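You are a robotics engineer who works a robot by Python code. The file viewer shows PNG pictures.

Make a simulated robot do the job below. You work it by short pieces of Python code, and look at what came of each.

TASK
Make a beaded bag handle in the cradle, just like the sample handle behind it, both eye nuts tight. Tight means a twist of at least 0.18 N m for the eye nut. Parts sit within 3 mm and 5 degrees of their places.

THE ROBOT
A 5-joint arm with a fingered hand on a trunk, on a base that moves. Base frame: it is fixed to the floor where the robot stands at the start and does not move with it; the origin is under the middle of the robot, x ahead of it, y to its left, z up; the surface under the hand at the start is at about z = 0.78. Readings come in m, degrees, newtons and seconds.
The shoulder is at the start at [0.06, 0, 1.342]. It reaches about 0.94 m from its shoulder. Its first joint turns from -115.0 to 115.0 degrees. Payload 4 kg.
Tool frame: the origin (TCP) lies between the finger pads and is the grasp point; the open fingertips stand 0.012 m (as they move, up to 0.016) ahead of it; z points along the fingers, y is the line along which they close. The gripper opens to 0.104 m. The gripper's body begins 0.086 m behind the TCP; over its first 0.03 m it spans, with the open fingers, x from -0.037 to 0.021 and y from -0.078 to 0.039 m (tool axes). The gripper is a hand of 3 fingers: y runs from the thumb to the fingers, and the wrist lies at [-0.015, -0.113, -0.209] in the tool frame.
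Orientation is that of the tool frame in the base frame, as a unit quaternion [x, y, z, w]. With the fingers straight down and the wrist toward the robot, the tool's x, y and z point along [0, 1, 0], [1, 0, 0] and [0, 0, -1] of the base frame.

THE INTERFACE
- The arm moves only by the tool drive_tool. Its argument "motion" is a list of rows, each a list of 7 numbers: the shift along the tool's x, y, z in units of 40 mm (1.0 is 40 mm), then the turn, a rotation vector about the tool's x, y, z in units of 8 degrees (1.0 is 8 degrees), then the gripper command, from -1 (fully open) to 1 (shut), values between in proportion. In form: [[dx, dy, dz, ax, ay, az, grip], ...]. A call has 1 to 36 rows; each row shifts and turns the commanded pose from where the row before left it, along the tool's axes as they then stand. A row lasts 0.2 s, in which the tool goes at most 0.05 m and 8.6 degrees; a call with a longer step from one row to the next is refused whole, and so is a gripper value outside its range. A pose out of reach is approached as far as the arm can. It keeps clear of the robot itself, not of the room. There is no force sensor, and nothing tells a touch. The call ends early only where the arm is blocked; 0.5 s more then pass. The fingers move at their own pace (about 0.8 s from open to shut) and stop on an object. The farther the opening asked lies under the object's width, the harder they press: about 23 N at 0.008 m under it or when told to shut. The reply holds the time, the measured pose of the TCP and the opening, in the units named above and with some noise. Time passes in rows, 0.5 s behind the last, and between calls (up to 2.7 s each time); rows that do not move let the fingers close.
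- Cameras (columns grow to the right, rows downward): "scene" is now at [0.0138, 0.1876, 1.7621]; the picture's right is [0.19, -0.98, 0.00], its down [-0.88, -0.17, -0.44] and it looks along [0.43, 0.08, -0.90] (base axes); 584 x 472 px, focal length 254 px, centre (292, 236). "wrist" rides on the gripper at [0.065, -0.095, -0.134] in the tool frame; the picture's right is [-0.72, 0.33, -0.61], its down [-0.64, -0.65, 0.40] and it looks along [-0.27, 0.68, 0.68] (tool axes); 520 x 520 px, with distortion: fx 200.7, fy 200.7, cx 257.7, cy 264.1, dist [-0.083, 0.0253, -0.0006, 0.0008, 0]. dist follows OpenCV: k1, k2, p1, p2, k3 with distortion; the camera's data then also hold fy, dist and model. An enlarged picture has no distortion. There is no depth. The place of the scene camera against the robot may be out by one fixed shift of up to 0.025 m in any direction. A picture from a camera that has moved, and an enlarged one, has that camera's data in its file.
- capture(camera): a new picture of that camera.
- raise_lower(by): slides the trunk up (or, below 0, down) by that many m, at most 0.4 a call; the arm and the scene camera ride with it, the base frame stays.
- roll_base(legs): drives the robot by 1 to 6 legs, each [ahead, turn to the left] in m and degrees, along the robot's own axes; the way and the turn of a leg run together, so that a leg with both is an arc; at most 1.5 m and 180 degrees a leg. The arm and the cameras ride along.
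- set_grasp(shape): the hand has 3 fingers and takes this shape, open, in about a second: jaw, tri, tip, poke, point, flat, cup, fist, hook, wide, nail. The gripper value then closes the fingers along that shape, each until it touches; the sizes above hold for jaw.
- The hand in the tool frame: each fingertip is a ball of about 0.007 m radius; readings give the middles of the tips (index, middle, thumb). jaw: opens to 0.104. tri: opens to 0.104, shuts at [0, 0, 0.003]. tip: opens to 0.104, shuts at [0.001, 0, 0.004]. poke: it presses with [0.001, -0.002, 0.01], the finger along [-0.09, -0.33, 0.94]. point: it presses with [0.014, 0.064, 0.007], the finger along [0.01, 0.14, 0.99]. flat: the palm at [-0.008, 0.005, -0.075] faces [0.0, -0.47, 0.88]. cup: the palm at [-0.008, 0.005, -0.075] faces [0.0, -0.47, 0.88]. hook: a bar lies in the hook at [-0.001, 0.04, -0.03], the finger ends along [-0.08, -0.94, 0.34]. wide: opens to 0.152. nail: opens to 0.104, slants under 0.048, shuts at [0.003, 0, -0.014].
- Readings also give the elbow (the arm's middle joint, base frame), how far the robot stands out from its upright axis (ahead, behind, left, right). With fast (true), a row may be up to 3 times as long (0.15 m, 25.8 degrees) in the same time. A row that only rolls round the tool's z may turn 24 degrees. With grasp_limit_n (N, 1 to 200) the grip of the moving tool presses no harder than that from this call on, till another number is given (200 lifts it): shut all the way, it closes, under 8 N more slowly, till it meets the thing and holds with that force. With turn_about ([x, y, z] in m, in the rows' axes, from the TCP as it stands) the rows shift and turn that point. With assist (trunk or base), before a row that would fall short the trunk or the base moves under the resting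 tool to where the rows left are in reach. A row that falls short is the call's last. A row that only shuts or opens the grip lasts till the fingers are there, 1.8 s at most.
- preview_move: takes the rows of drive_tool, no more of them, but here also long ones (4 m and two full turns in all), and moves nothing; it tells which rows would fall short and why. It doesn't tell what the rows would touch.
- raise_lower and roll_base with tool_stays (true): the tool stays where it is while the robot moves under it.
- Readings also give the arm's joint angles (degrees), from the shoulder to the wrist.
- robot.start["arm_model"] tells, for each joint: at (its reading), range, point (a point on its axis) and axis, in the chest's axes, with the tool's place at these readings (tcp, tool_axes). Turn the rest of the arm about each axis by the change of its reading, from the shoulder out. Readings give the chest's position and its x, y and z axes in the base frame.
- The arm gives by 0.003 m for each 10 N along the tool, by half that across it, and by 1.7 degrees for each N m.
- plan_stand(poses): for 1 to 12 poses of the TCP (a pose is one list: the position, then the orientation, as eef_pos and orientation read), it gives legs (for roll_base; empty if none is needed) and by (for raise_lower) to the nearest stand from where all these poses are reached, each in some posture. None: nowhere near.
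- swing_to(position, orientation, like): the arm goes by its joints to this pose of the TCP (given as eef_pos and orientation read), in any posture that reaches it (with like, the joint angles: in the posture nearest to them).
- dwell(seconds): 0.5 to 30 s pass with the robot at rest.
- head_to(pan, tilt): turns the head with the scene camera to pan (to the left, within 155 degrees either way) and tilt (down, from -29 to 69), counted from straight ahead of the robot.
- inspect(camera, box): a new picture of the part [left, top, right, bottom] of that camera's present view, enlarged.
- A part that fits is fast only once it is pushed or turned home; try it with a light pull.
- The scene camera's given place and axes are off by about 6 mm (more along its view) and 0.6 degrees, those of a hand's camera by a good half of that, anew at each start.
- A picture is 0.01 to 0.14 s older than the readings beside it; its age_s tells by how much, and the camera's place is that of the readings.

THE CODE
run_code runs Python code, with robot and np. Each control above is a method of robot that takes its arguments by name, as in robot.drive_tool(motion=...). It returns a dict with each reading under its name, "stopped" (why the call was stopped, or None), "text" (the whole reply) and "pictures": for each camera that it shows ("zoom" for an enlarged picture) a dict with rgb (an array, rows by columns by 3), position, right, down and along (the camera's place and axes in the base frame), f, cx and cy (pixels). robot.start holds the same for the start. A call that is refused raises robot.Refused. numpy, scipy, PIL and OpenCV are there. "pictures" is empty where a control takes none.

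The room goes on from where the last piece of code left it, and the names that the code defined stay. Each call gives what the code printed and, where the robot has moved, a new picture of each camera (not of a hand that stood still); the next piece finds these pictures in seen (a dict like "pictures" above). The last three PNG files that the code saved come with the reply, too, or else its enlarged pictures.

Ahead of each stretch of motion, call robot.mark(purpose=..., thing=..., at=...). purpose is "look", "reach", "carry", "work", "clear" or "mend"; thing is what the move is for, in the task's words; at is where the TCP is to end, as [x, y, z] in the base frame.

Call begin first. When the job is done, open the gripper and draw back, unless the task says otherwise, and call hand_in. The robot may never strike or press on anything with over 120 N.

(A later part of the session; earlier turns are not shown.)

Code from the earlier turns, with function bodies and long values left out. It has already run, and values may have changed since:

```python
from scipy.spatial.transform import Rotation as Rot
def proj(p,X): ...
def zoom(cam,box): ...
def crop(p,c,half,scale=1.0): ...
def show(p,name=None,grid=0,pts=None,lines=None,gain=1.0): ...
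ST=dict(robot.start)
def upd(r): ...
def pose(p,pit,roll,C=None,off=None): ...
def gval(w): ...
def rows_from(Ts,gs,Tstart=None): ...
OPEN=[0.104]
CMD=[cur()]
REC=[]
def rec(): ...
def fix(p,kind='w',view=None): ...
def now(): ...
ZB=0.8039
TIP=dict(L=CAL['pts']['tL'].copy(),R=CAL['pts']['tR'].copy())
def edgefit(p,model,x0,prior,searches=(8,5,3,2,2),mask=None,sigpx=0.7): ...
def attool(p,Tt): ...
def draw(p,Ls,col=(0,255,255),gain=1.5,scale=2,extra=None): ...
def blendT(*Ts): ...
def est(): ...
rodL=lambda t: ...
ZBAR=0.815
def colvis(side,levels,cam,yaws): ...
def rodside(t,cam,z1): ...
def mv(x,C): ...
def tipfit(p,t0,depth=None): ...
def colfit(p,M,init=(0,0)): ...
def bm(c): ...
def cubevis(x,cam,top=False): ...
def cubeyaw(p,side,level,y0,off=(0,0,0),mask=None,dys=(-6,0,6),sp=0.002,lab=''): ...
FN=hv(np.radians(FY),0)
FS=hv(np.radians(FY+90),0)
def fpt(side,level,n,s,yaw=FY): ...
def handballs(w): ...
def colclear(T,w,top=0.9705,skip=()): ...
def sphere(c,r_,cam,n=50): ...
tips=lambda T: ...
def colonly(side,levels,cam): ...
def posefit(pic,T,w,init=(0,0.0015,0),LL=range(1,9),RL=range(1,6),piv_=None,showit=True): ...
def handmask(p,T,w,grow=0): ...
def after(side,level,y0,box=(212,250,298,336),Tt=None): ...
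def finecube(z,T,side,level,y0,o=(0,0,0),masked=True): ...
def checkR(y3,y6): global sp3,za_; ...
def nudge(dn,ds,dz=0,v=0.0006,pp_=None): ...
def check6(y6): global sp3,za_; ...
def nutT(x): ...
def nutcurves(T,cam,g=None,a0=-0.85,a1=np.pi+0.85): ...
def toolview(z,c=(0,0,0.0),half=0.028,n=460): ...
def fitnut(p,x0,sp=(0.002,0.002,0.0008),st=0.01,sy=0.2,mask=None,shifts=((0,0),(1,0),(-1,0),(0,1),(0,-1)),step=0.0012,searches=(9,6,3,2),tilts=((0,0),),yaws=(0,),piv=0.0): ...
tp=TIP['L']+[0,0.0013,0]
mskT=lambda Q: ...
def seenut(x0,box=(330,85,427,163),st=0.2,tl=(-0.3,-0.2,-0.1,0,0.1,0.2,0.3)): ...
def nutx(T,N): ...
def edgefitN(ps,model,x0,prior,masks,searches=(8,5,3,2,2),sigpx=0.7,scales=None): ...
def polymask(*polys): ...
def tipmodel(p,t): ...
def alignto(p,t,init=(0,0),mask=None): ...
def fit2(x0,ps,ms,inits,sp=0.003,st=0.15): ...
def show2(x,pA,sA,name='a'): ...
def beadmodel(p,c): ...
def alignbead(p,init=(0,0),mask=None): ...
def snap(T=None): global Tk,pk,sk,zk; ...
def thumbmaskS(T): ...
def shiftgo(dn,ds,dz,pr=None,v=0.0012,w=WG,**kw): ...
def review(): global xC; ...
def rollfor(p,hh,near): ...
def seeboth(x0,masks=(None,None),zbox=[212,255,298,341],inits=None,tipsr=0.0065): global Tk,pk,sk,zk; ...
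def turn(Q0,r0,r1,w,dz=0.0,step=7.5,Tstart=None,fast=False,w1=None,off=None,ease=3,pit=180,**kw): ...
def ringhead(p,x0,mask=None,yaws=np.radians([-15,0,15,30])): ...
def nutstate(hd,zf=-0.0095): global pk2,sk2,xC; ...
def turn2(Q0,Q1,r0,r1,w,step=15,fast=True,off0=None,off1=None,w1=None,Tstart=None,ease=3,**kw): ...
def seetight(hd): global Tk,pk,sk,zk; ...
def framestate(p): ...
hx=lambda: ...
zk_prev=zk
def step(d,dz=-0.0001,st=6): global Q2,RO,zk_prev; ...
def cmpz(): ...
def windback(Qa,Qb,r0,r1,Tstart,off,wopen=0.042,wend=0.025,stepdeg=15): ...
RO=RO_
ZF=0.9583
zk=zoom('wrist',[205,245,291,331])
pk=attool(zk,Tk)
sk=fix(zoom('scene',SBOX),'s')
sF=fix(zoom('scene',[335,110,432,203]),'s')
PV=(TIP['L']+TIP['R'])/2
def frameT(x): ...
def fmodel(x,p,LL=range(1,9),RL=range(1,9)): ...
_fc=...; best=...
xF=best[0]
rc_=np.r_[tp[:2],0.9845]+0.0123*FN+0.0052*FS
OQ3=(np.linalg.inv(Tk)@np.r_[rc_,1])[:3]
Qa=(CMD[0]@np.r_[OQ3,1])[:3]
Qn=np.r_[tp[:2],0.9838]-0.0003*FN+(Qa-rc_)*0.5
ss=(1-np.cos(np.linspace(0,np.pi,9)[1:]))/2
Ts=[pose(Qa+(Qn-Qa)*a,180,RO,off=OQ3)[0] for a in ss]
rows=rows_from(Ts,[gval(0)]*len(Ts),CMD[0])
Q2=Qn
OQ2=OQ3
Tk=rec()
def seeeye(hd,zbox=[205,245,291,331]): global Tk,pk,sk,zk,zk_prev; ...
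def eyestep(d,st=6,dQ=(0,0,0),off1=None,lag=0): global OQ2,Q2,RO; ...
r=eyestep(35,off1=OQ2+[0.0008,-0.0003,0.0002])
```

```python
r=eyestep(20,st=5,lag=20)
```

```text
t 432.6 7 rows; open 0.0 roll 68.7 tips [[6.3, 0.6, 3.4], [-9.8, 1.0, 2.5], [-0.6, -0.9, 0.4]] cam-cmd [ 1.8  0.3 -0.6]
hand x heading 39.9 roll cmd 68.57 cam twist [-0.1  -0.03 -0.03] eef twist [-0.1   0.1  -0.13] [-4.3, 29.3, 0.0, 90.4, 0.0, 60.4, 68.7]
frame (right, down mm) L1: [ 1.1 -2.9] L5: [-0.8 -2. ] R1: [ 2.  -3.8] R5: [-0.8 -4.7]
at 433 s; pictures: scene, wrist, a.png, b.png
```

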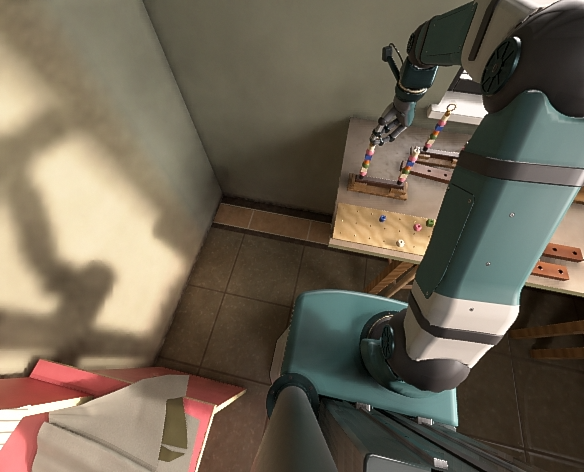

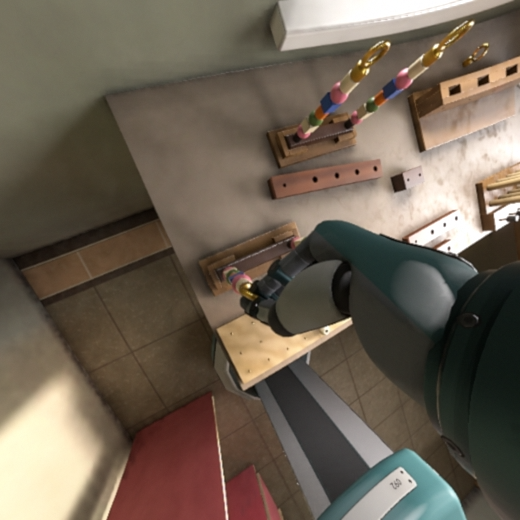

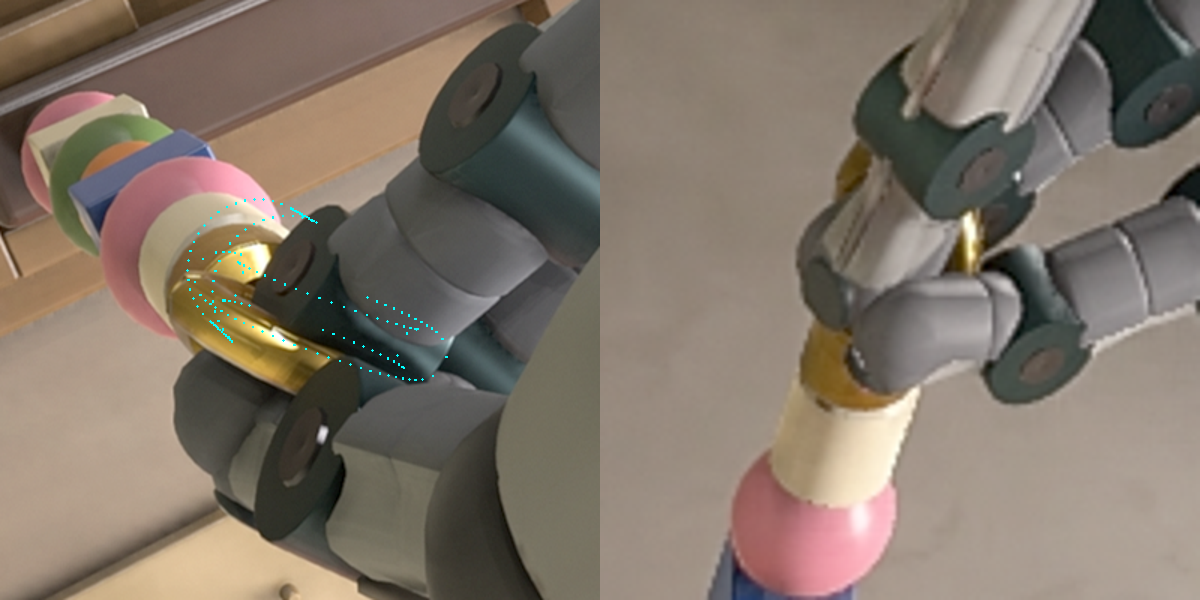

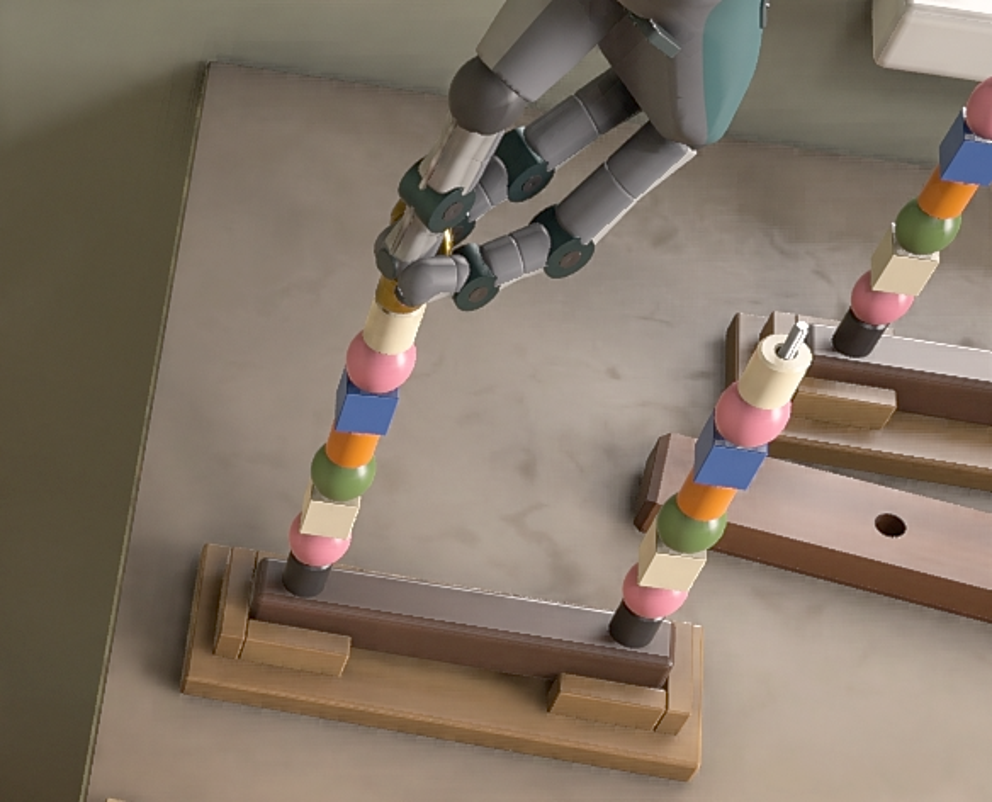

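```python
r=eyestep(35,st=6,lag=13,off1=OQ2+[0.0003,-0.0024,0.0018],dQ=(0,0,-0.0002))
```

```text
t 434.8 9 rows; open 0.0 roll 103.7 tips [[6.3, 0.6, 3.4], [-9.8, 1.0, 2.5], [-0.1, -1.5, 1.1]] cam-cmd [ 0.9  1.3 -1.7]
hand x heading 5.7 roll cmd 103.57 cam twist [-0.08  0.12  0.03] eef twist [0.   0.1  0.11] [-5.2, 26.8, 0.0, 94.6, 0.0, 58.8, 103.7]
frame (right, down mm) L1: [ 1.6 -2.8] L5: [ 1.4 -3.6] R1: [ 1.5 -2.1] R5: [ 0.4 -3.4]
at 435 s; pictures: scene, wrist, a.png, b.png
```

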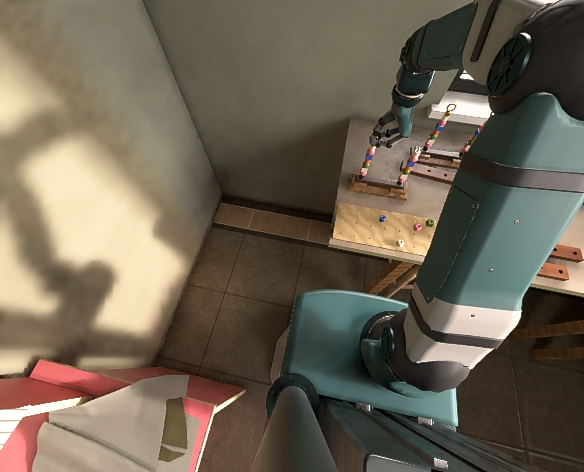

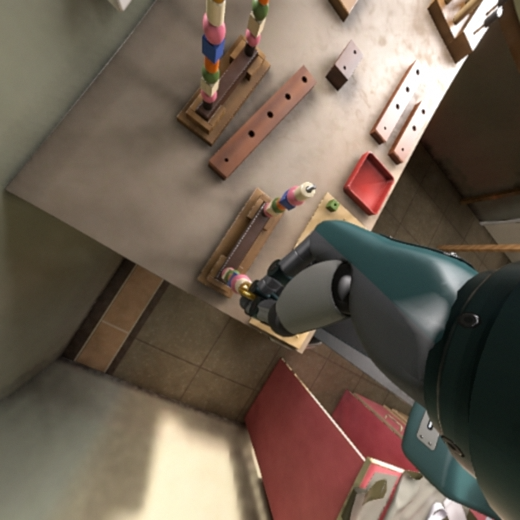

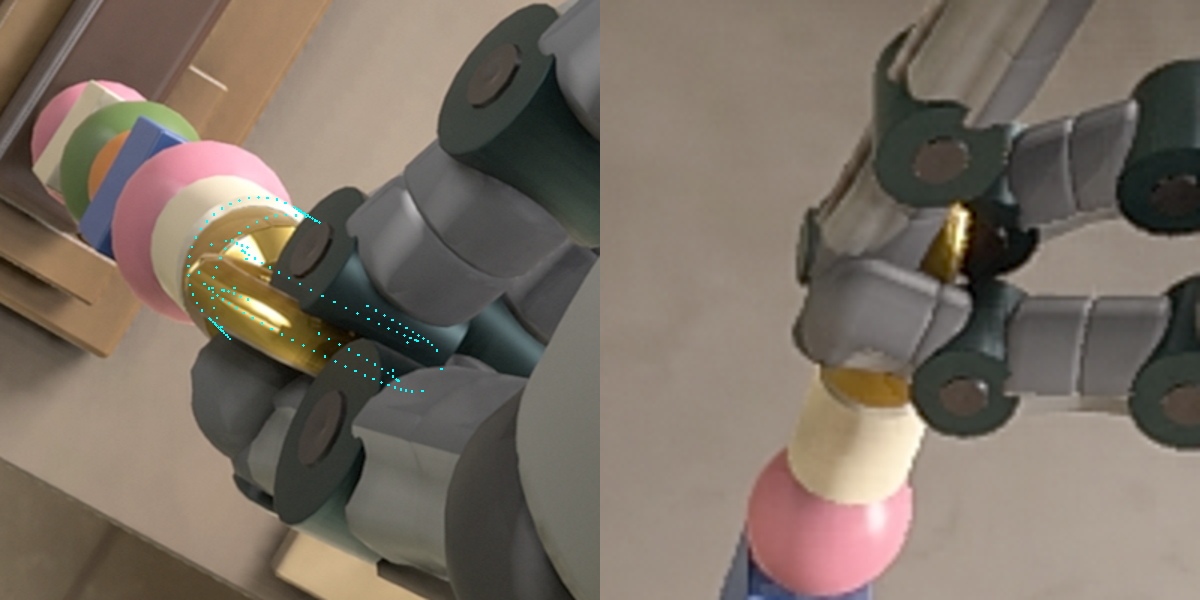

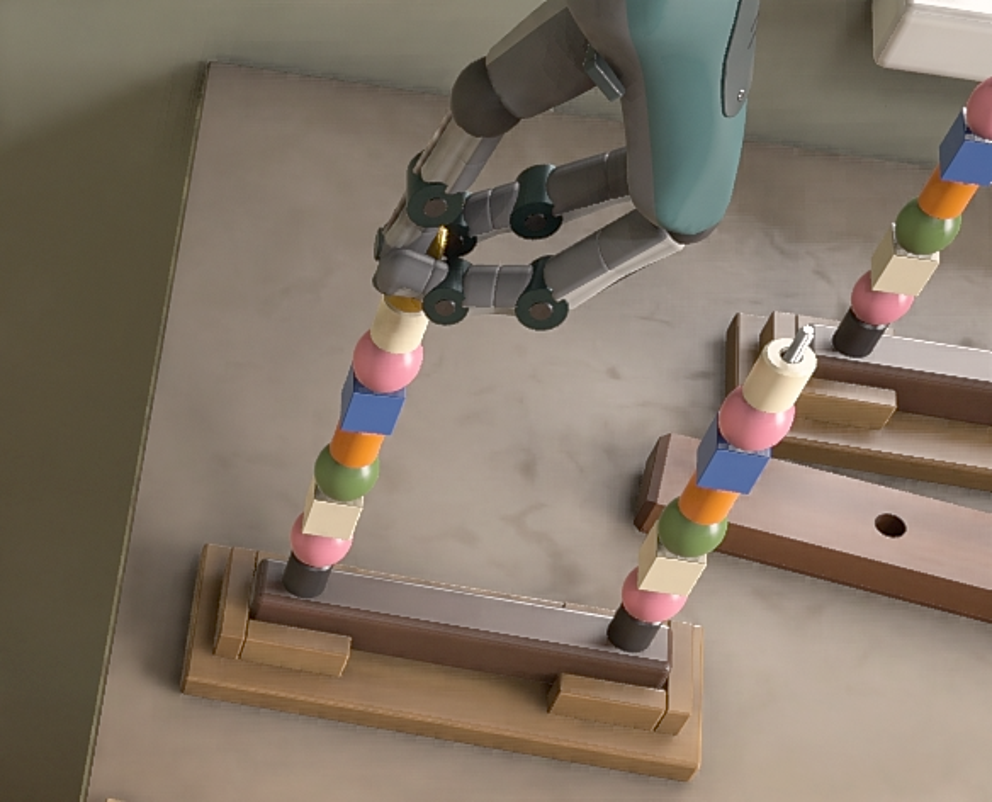

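```python
r=eyestep(33,st=6,lag=14,off1=OQ2+[0.0013,0,0],dQ=-0.001*FN)
```

```text
t 436.9 8 rows; open 0.0 roll 136.7 tips [[7.4, -1.3, 3.4], [-11.2, 2.2, 1.9], [0.1, -0.5, 1.1]] cam-cmd [ 1.3  0.7 -1.3]
hand x heading -25.2 roll cmd 136.57 cam twist [-0.05 -0.07 -0.04] eef twist [ 0.03 -0.1  -0.02] [-7.1, 25.3, 0.0, 97.1, 0.0, 57.5, 136.7]
frame (right, down mm) L1: [ 2.2 -3.3] L5: [ 3.  -4.1] R1: [ 1.8 -1.7] R5: [ 1.8 -2.9]
at 437 s; pictures: scene, wrist, a.png, b.png
```

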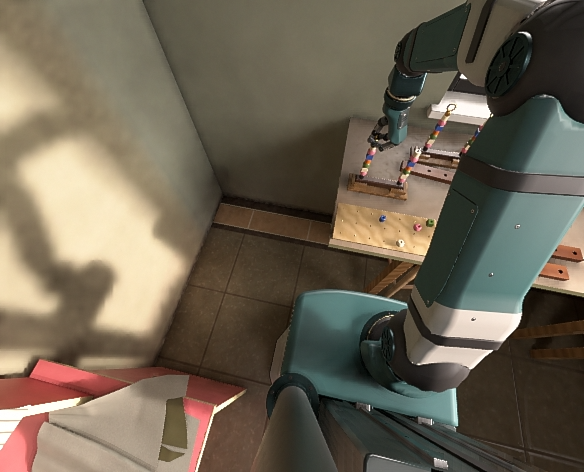

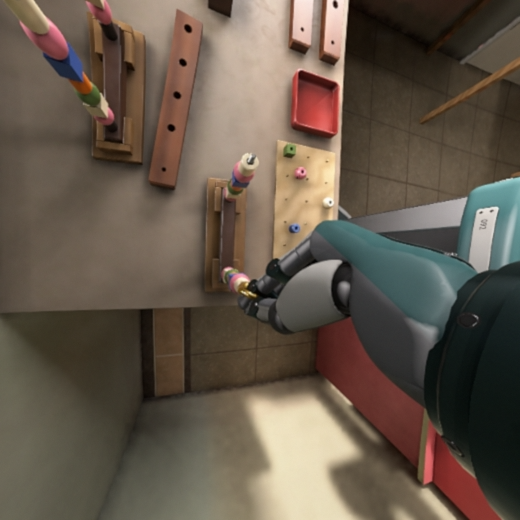

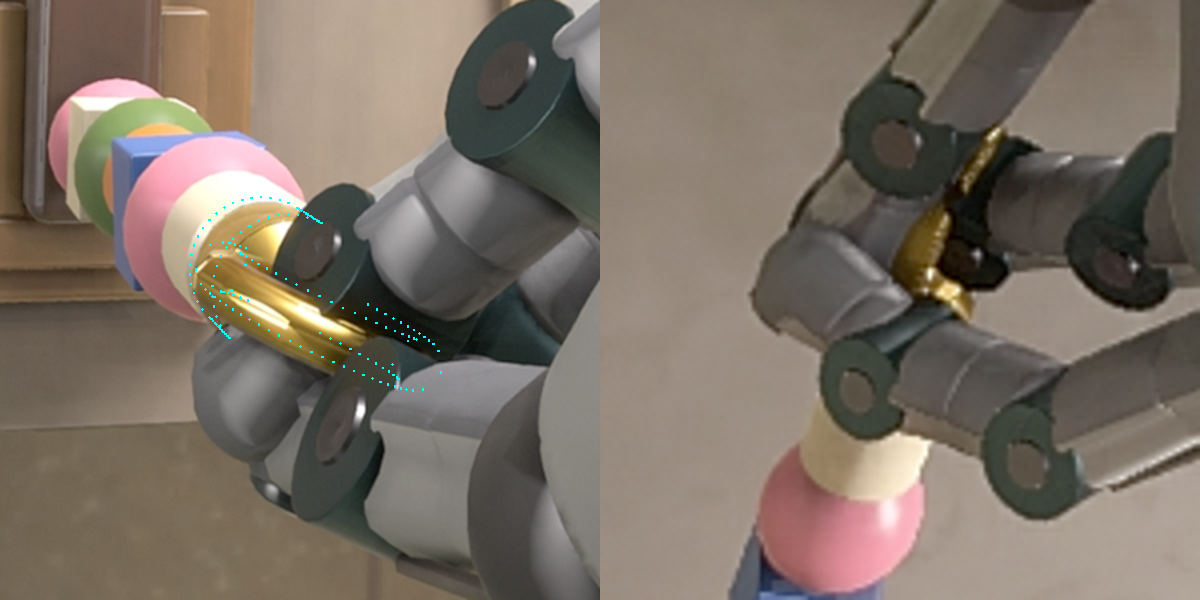

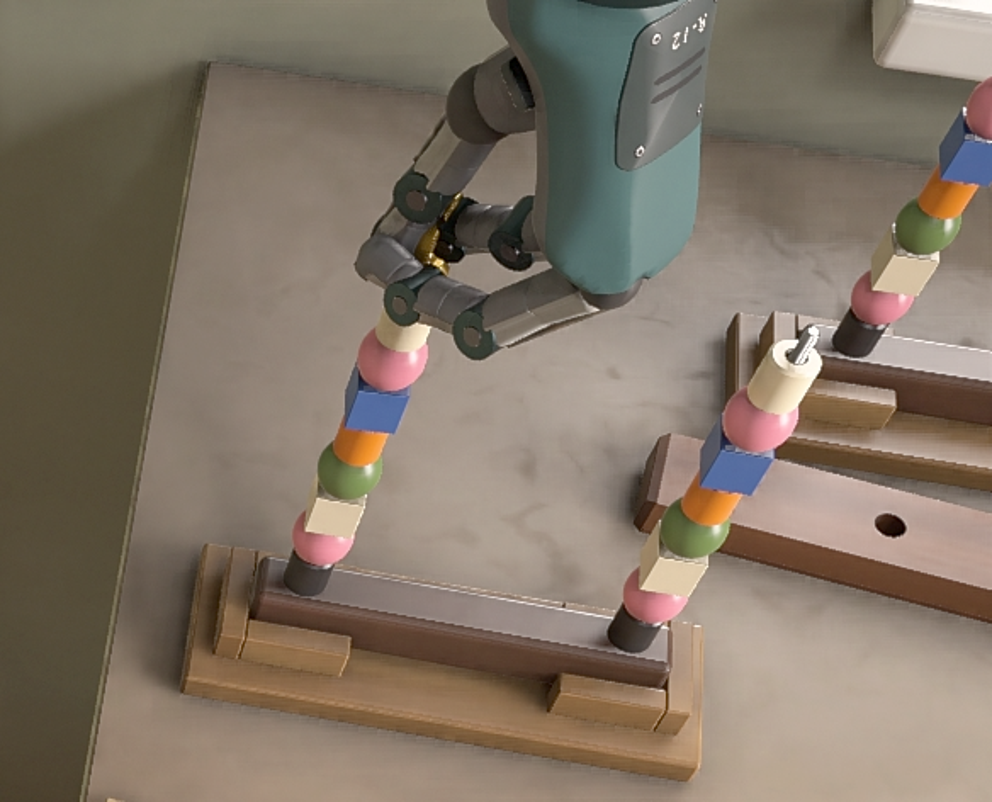

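```python
r=eyestep(33,st=6,lag=14,dQ=-0.0005*FN+[0,0,-0.0009])
```

```text
t 438.9 8 rows; open 0.0 roll 169.9 tips [[4.8, -1.7, 2.4], [-11.2, 2.2, 1.9], [-2.1, -2.3, 0.3]] cam-cmd [ 2.   1.4 -1.3]
hand x heading -56.1 roll cmd 169.57 cam twist [ 0.1  -0.2  -0.12] eef twist [ 0.12 -0.37 -0.27] [-9.3, 25.7, 0.0, 96.6, 0.0, 57.4, 169.9]
frame (right, down mm) L1: [ 2.1 -3.7] L5: [ 2.9 -5.1] R1: [ 2.3 -3. ] R5: [ 2.1 -4.3]
at 439 s; pictures: scene, wrist, a.png, b.png
```

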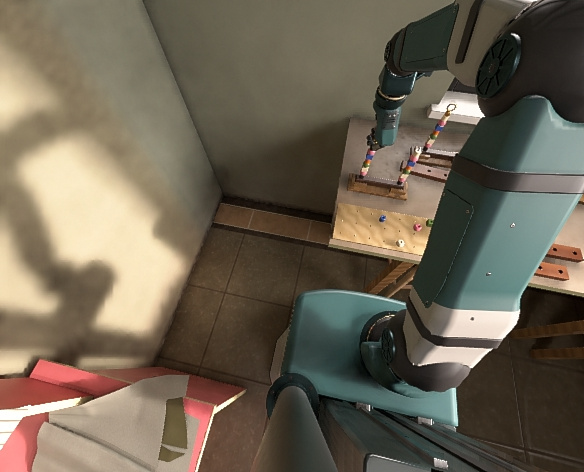

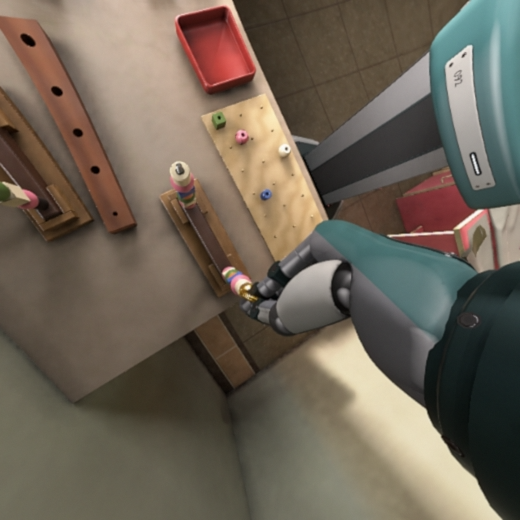

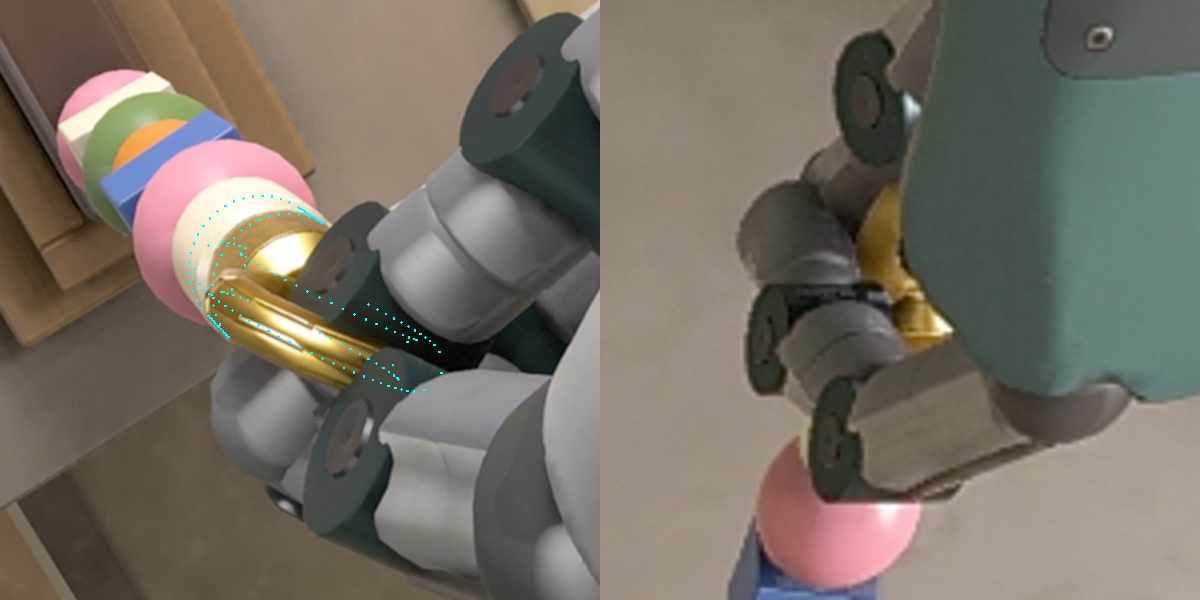

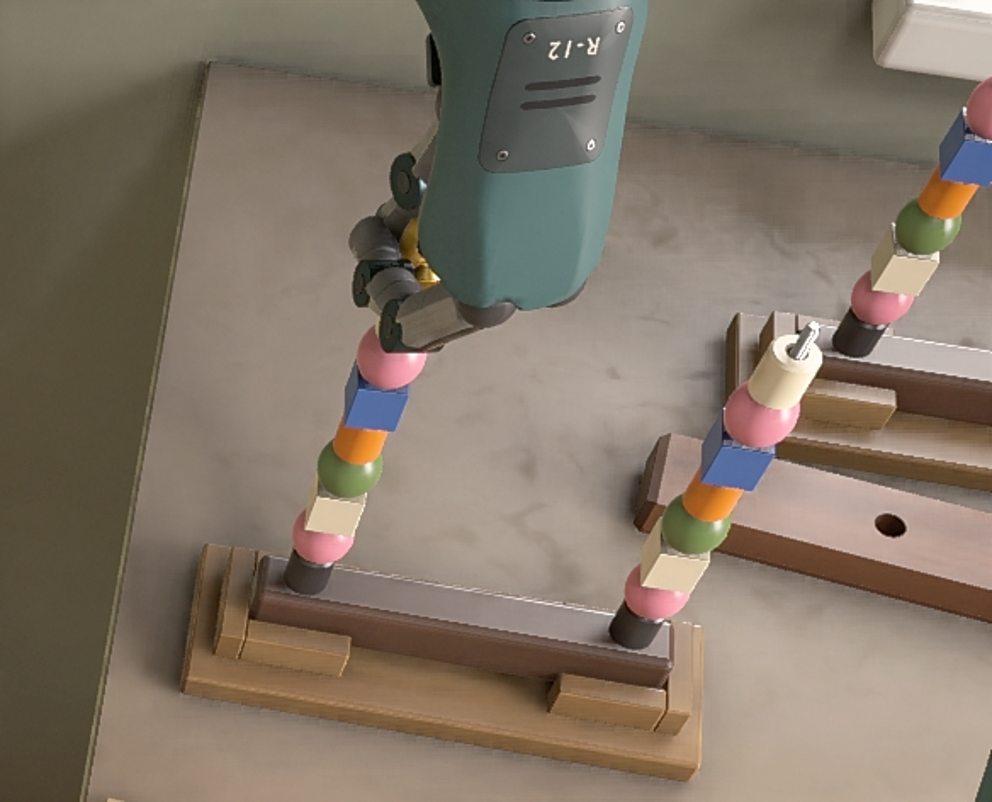

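```python
def framefit(wbox=[150,150,310,310],showit=True,init=(0,0,0.001)):
    global _fc,sF,wF,xF
    sF=fix(zoom('scene',[335,110,432,203]),'s');sF['position']=sF['position']-np.array(sF['right'])*0.0008
    Tn=blendT(now(),now(),now(),REC[-1]['eef']) if False else blendT(now(),est());wF=attool(zoom('wrist',wbox),Tn)
    _fc={};mW=handmask(wF,Tn,0)
    x,qs=edgefitN([sF,wF],fmodel,np.r_[init,0,0,0],lambda x:np.r_[(x[:3]-init)/0.004,x[3:]/0.03],[None,mW],searches=(9,6,4,2,2))
    D=frameT(x);E=np.c_[FN,FS,[0,0,1]];sh=lambda P:(((D@np.r_[P,1])[:3]-P)@E*1e3).round(1)
    print(np.round(qs,2),'rot n,s,z',(np.degrees(x[3:])@E).round(2),'tipL',sh(TIP['L']),'footL',sh(np.r_[TIP['L'][:2],0.795]),'footR',sh(np.r_[TIP['R'][:2],0.795]));xF=x
    if showit: show(draw(wF,[c[mW(proj(wF,c))>0] for c in fmodel(x,wF) if (mW(proj(wF,c))>0).sum()>1],scale=1.6,gain=1.3),'a')
framefit()
show(zoom('scene',[345,168,385,200]),'b',gain=1.4);show(zoom('scene',[378,172,418,204]),'c',gain=1.4)
```

```text
[0.65 0.43] rot n,s,z [-0.84 -0.56 -0.13] tipL [-0.3  1.9  3.5] footL [ 1.4 -0.6  3.6] footR [ 1.1 -0.6  5.4]
at 439 s; pictures: a.png, b.png, c.png
```

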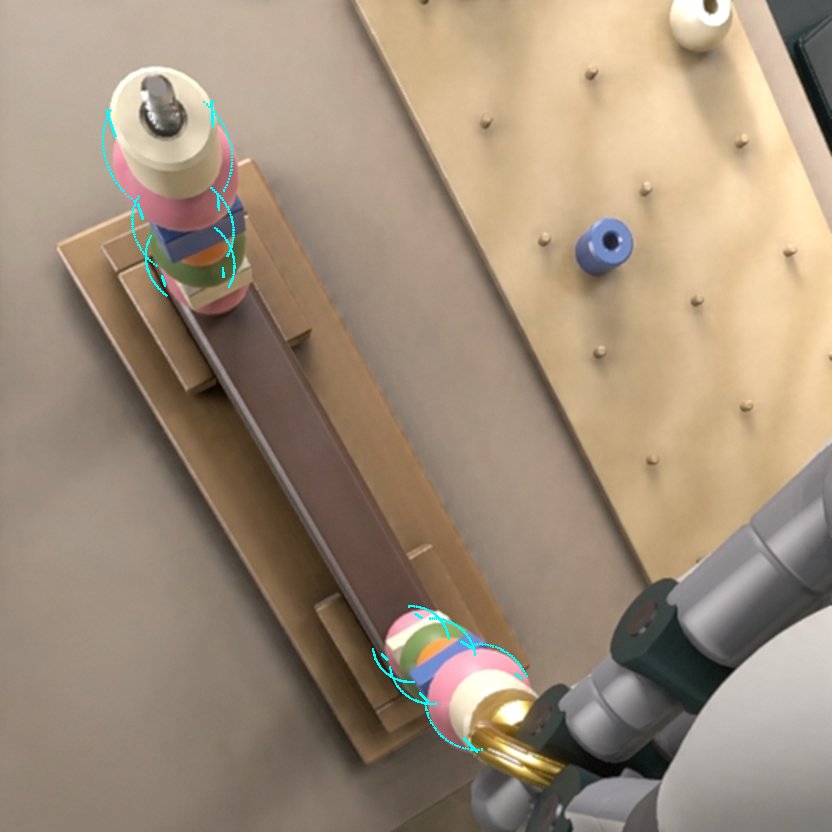

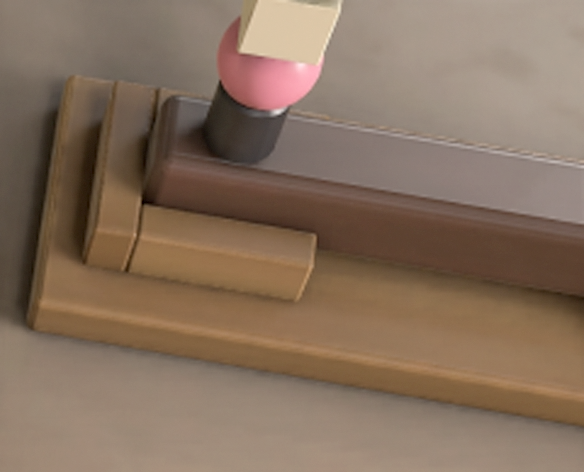

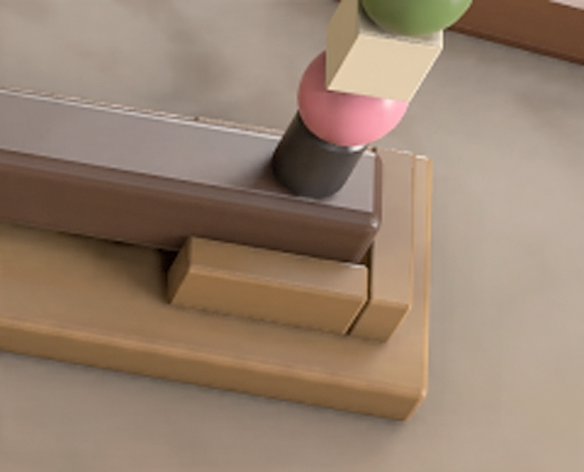

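```python
def uvec(T=None):
    T=CMD[0] if T is None else T;u=T[:3,1].copy();u[2]=0;return u/np.linalg.norm(u)
def handshift(ds,ws,**kw):
    """ds: list of shifts (base frame) from the present commanded pose; ws: openings"""
    global Q2
    Ts=[pose(Q2+np.array(d),180,RO,off=OQ2)[0] for d in ds];rows=rows_from(Ts,[gval(w) for w in ws],CMD[0])
    r=upd(robot.drive_tool(motion=rows,**kw));CMD[0]=Ts[-1];Q2=Q2+np.array(ds[-1]);OPEN[0]=ws[-1];Tk=rec()
    print(r['t'],r['opening'],r['eef_pos'],(np.array(r['fingertips'])*1e3).round(1).tolist(),'cam-cmd',((Tk[:3,3]-Ts[-1][:3,3])*1e3).round(1));return r
uu=uvec();print(uu)
robot.mark(purpose='clear',thing='eye nut',at=[float(v) for v in CMD[0][:3,3]-uu*0.004])
r=handshift([-uu*0.002,-uu*0.004,-uu*0.004],[0.003]*3)
seeeye(138)
```

```text
[-0.8299 -0.5579  0.    ]
440.0 0.0 [0.5208, 0.5216, 0.9855] [[4.9, -1.0, 3.0], [-10.9, 6.5, 3.2], [-2.4, -3.0, 0.7]] cam-cmd [ 1.3  0.  -1.1]
frame (right, down mm) L1: [ 1.9 -4.1] L5: [ 2.2 -6.4] R1: [ 2.4 -4. ] R5: [ 1.2 -6.4]
at 440 s; pictures: scene, wrist, a.png, b.png
```

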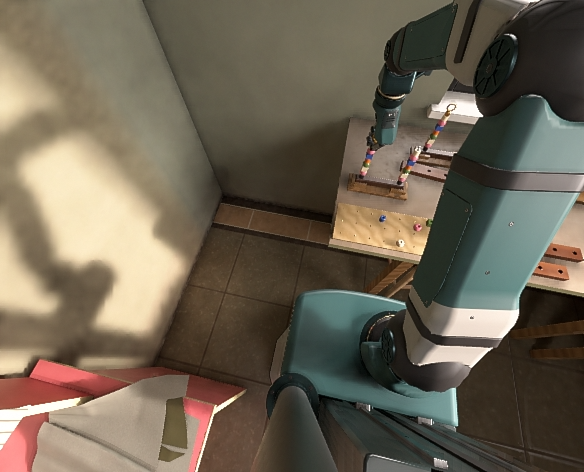

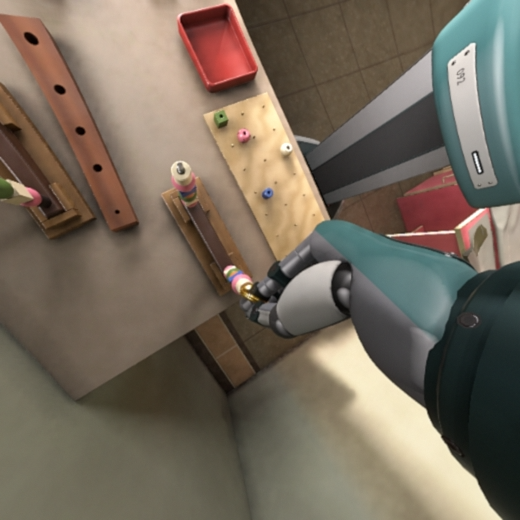

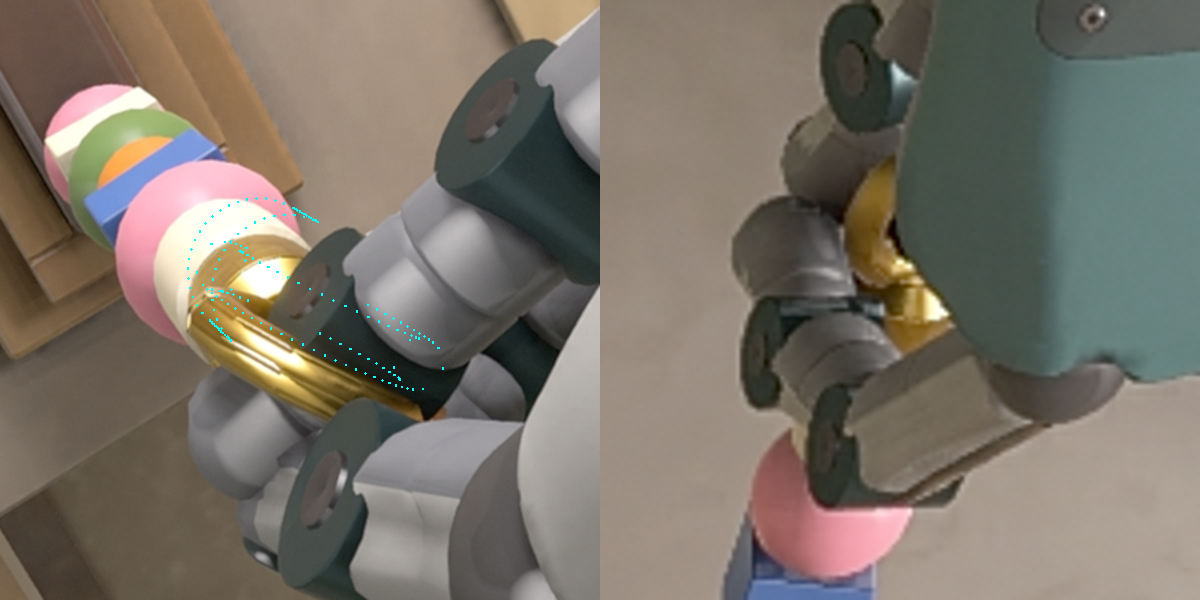

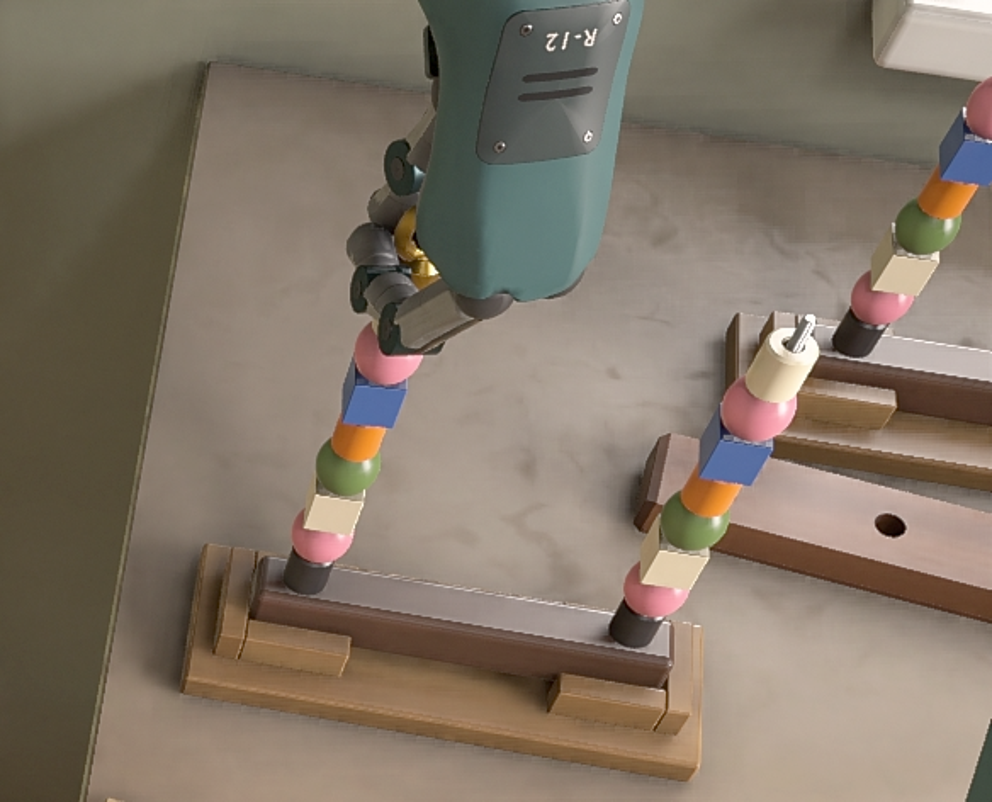

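```python
dn=np.array([0,0,-0.001])
r=handshift([dn*1.5+uu*0.001,dn*3+uu*0.002,dn*3+uu*0.002,dn*3+uu*0.002],[0.003,0.003,0.003,0.003])
seeeye(138)
```

```text
441.3 0.0013 [0.5185, 0.5219, 0.9833] [[6.2, 2.5, 2.9], [-10.9, 6.5, 3.2], [-2.4, -3.0, 0.7]] cam-cmd [0.6 1.  2.2]
frame (right, down mm) L1: [ 1.  -0.4] L5: [ 1.3 -0.6] R1: [0.4 0.3] R5: [-0.1 -0.5]
at 441 s; pictures: scene, wrist, a.png, b.png
```

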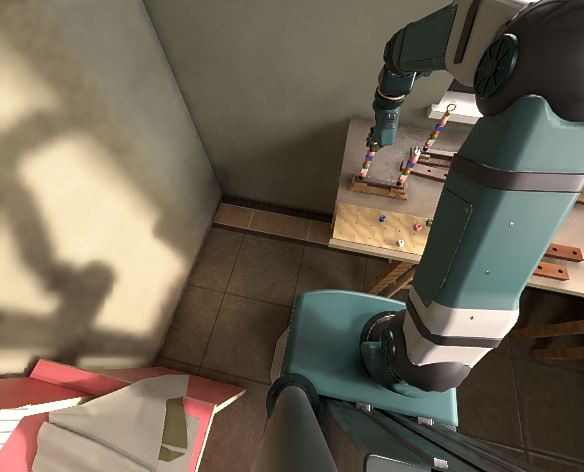

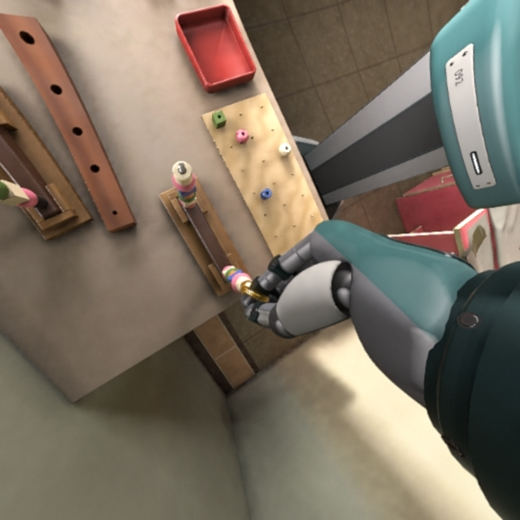

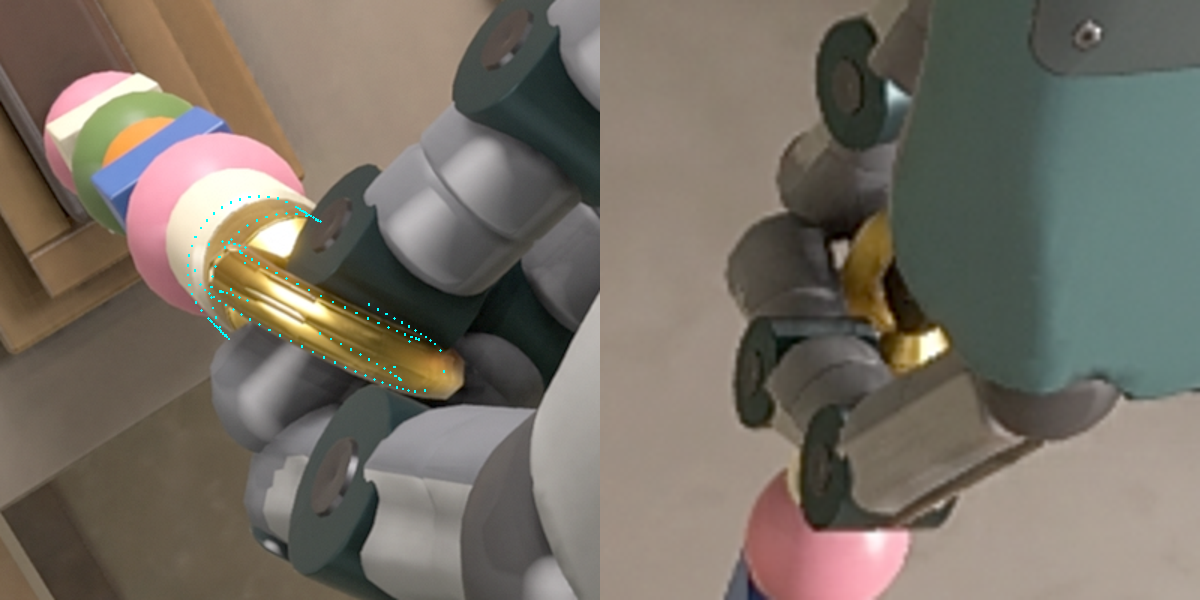

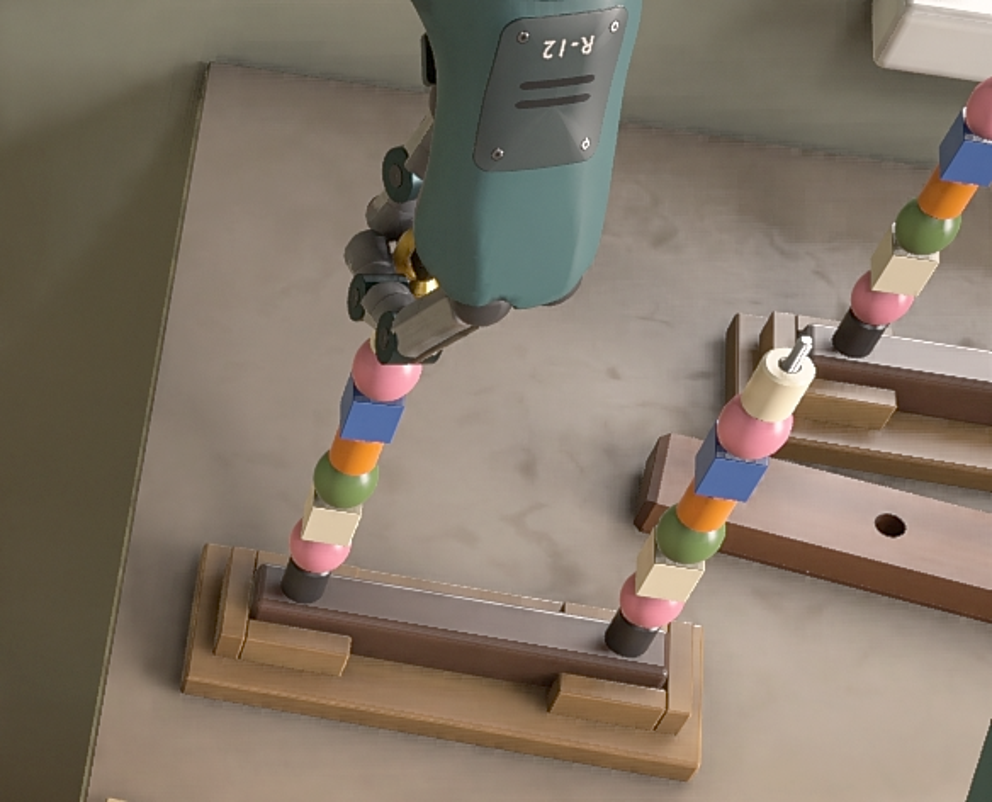

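```python
up=np.array([0,0,0.001])
r=handshift([up*2-uu*0.0003,up*5-uu*0.0007,up*7.3-uu*0.001,up*8-uu*0.001],[0.003]*4)
seeeye(138)
```

```text
442.6 0.0011 [0.52, 0.5215, 0.9889] [[4.1, 6.6, 3.7], [-12.5, 7.1, 3.7], [-1.8, -3.8, 1.3]] cam-cmd [ 1.   0.5 -0. ]
frame (right, down mm) L1: [ 1.4 -1. ] L5: [ 1.8 -0.8] R1: [ 1.  -0.3] R5: [ 0.7 -0.5]
at 443 s; pictures: scene, wrist, a.png, b.png
```

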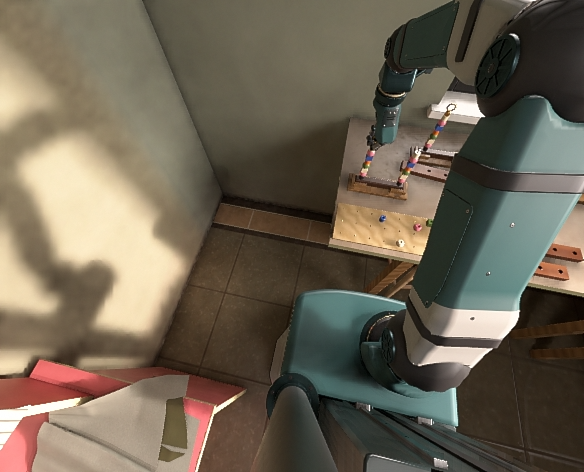

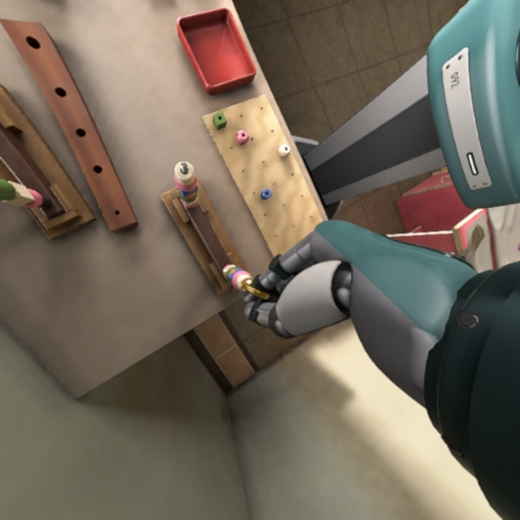

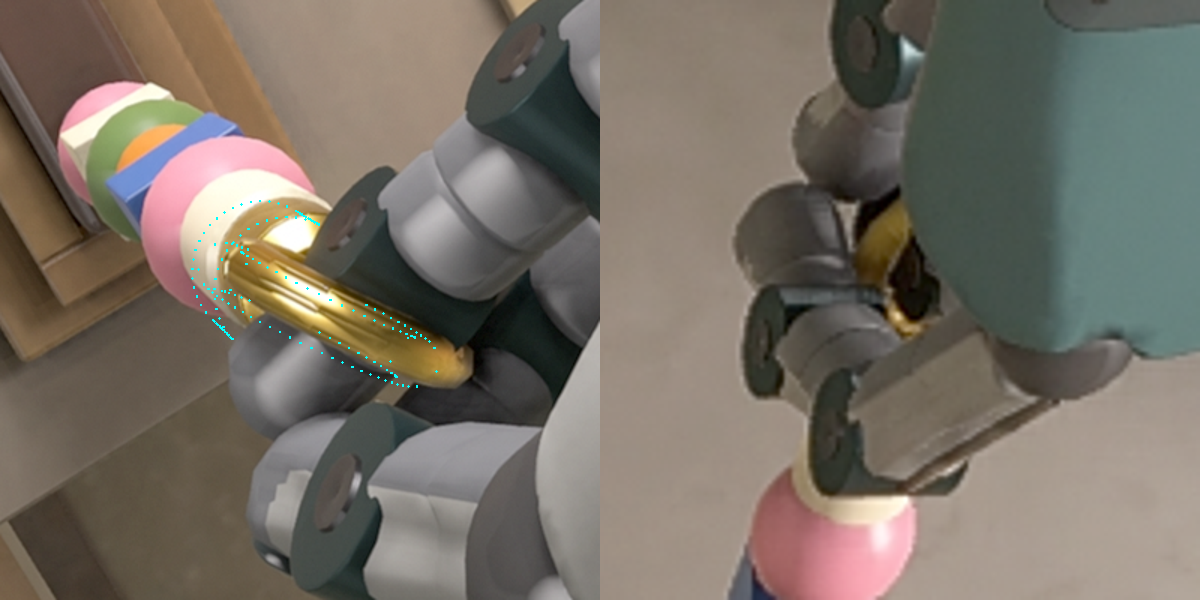

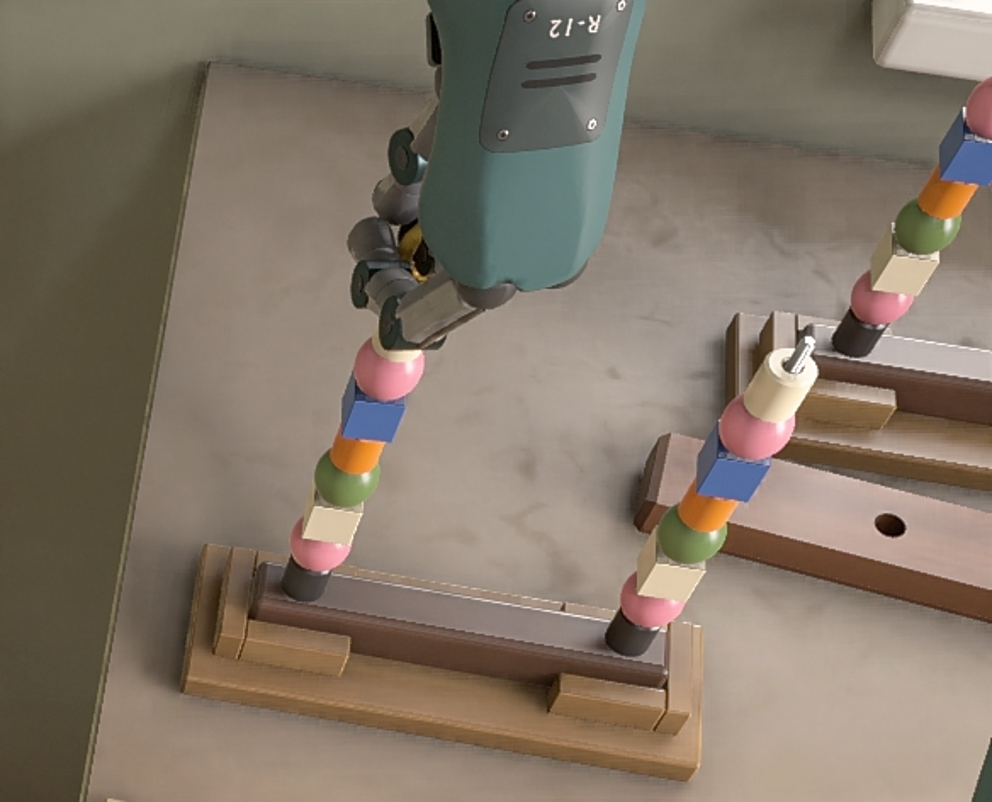

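```python
r=handshift([up*2.0,up*3.8,up*5.0,up*5.3,up*5.3],[0.003,0.007,0.012,0.017,0.017])
seeeye(138)
```

```text
444.3 0.018 [0.5195, 0.5226, 0.997] [[6.6, 15.9, 3.7], [-11.4, 17.2, 4.5], [0.0, -16.9, 2.8]] cam-cmd [ 0.   0.3 -0.6]
frame (right, down mm) L1: [2.4 0.2] L5: [3.6 2.7] R1: [1.7 1.7] R5: [2.4 3.3]
at 444 s; pictures: scene, wrist, a.png, b.png
```

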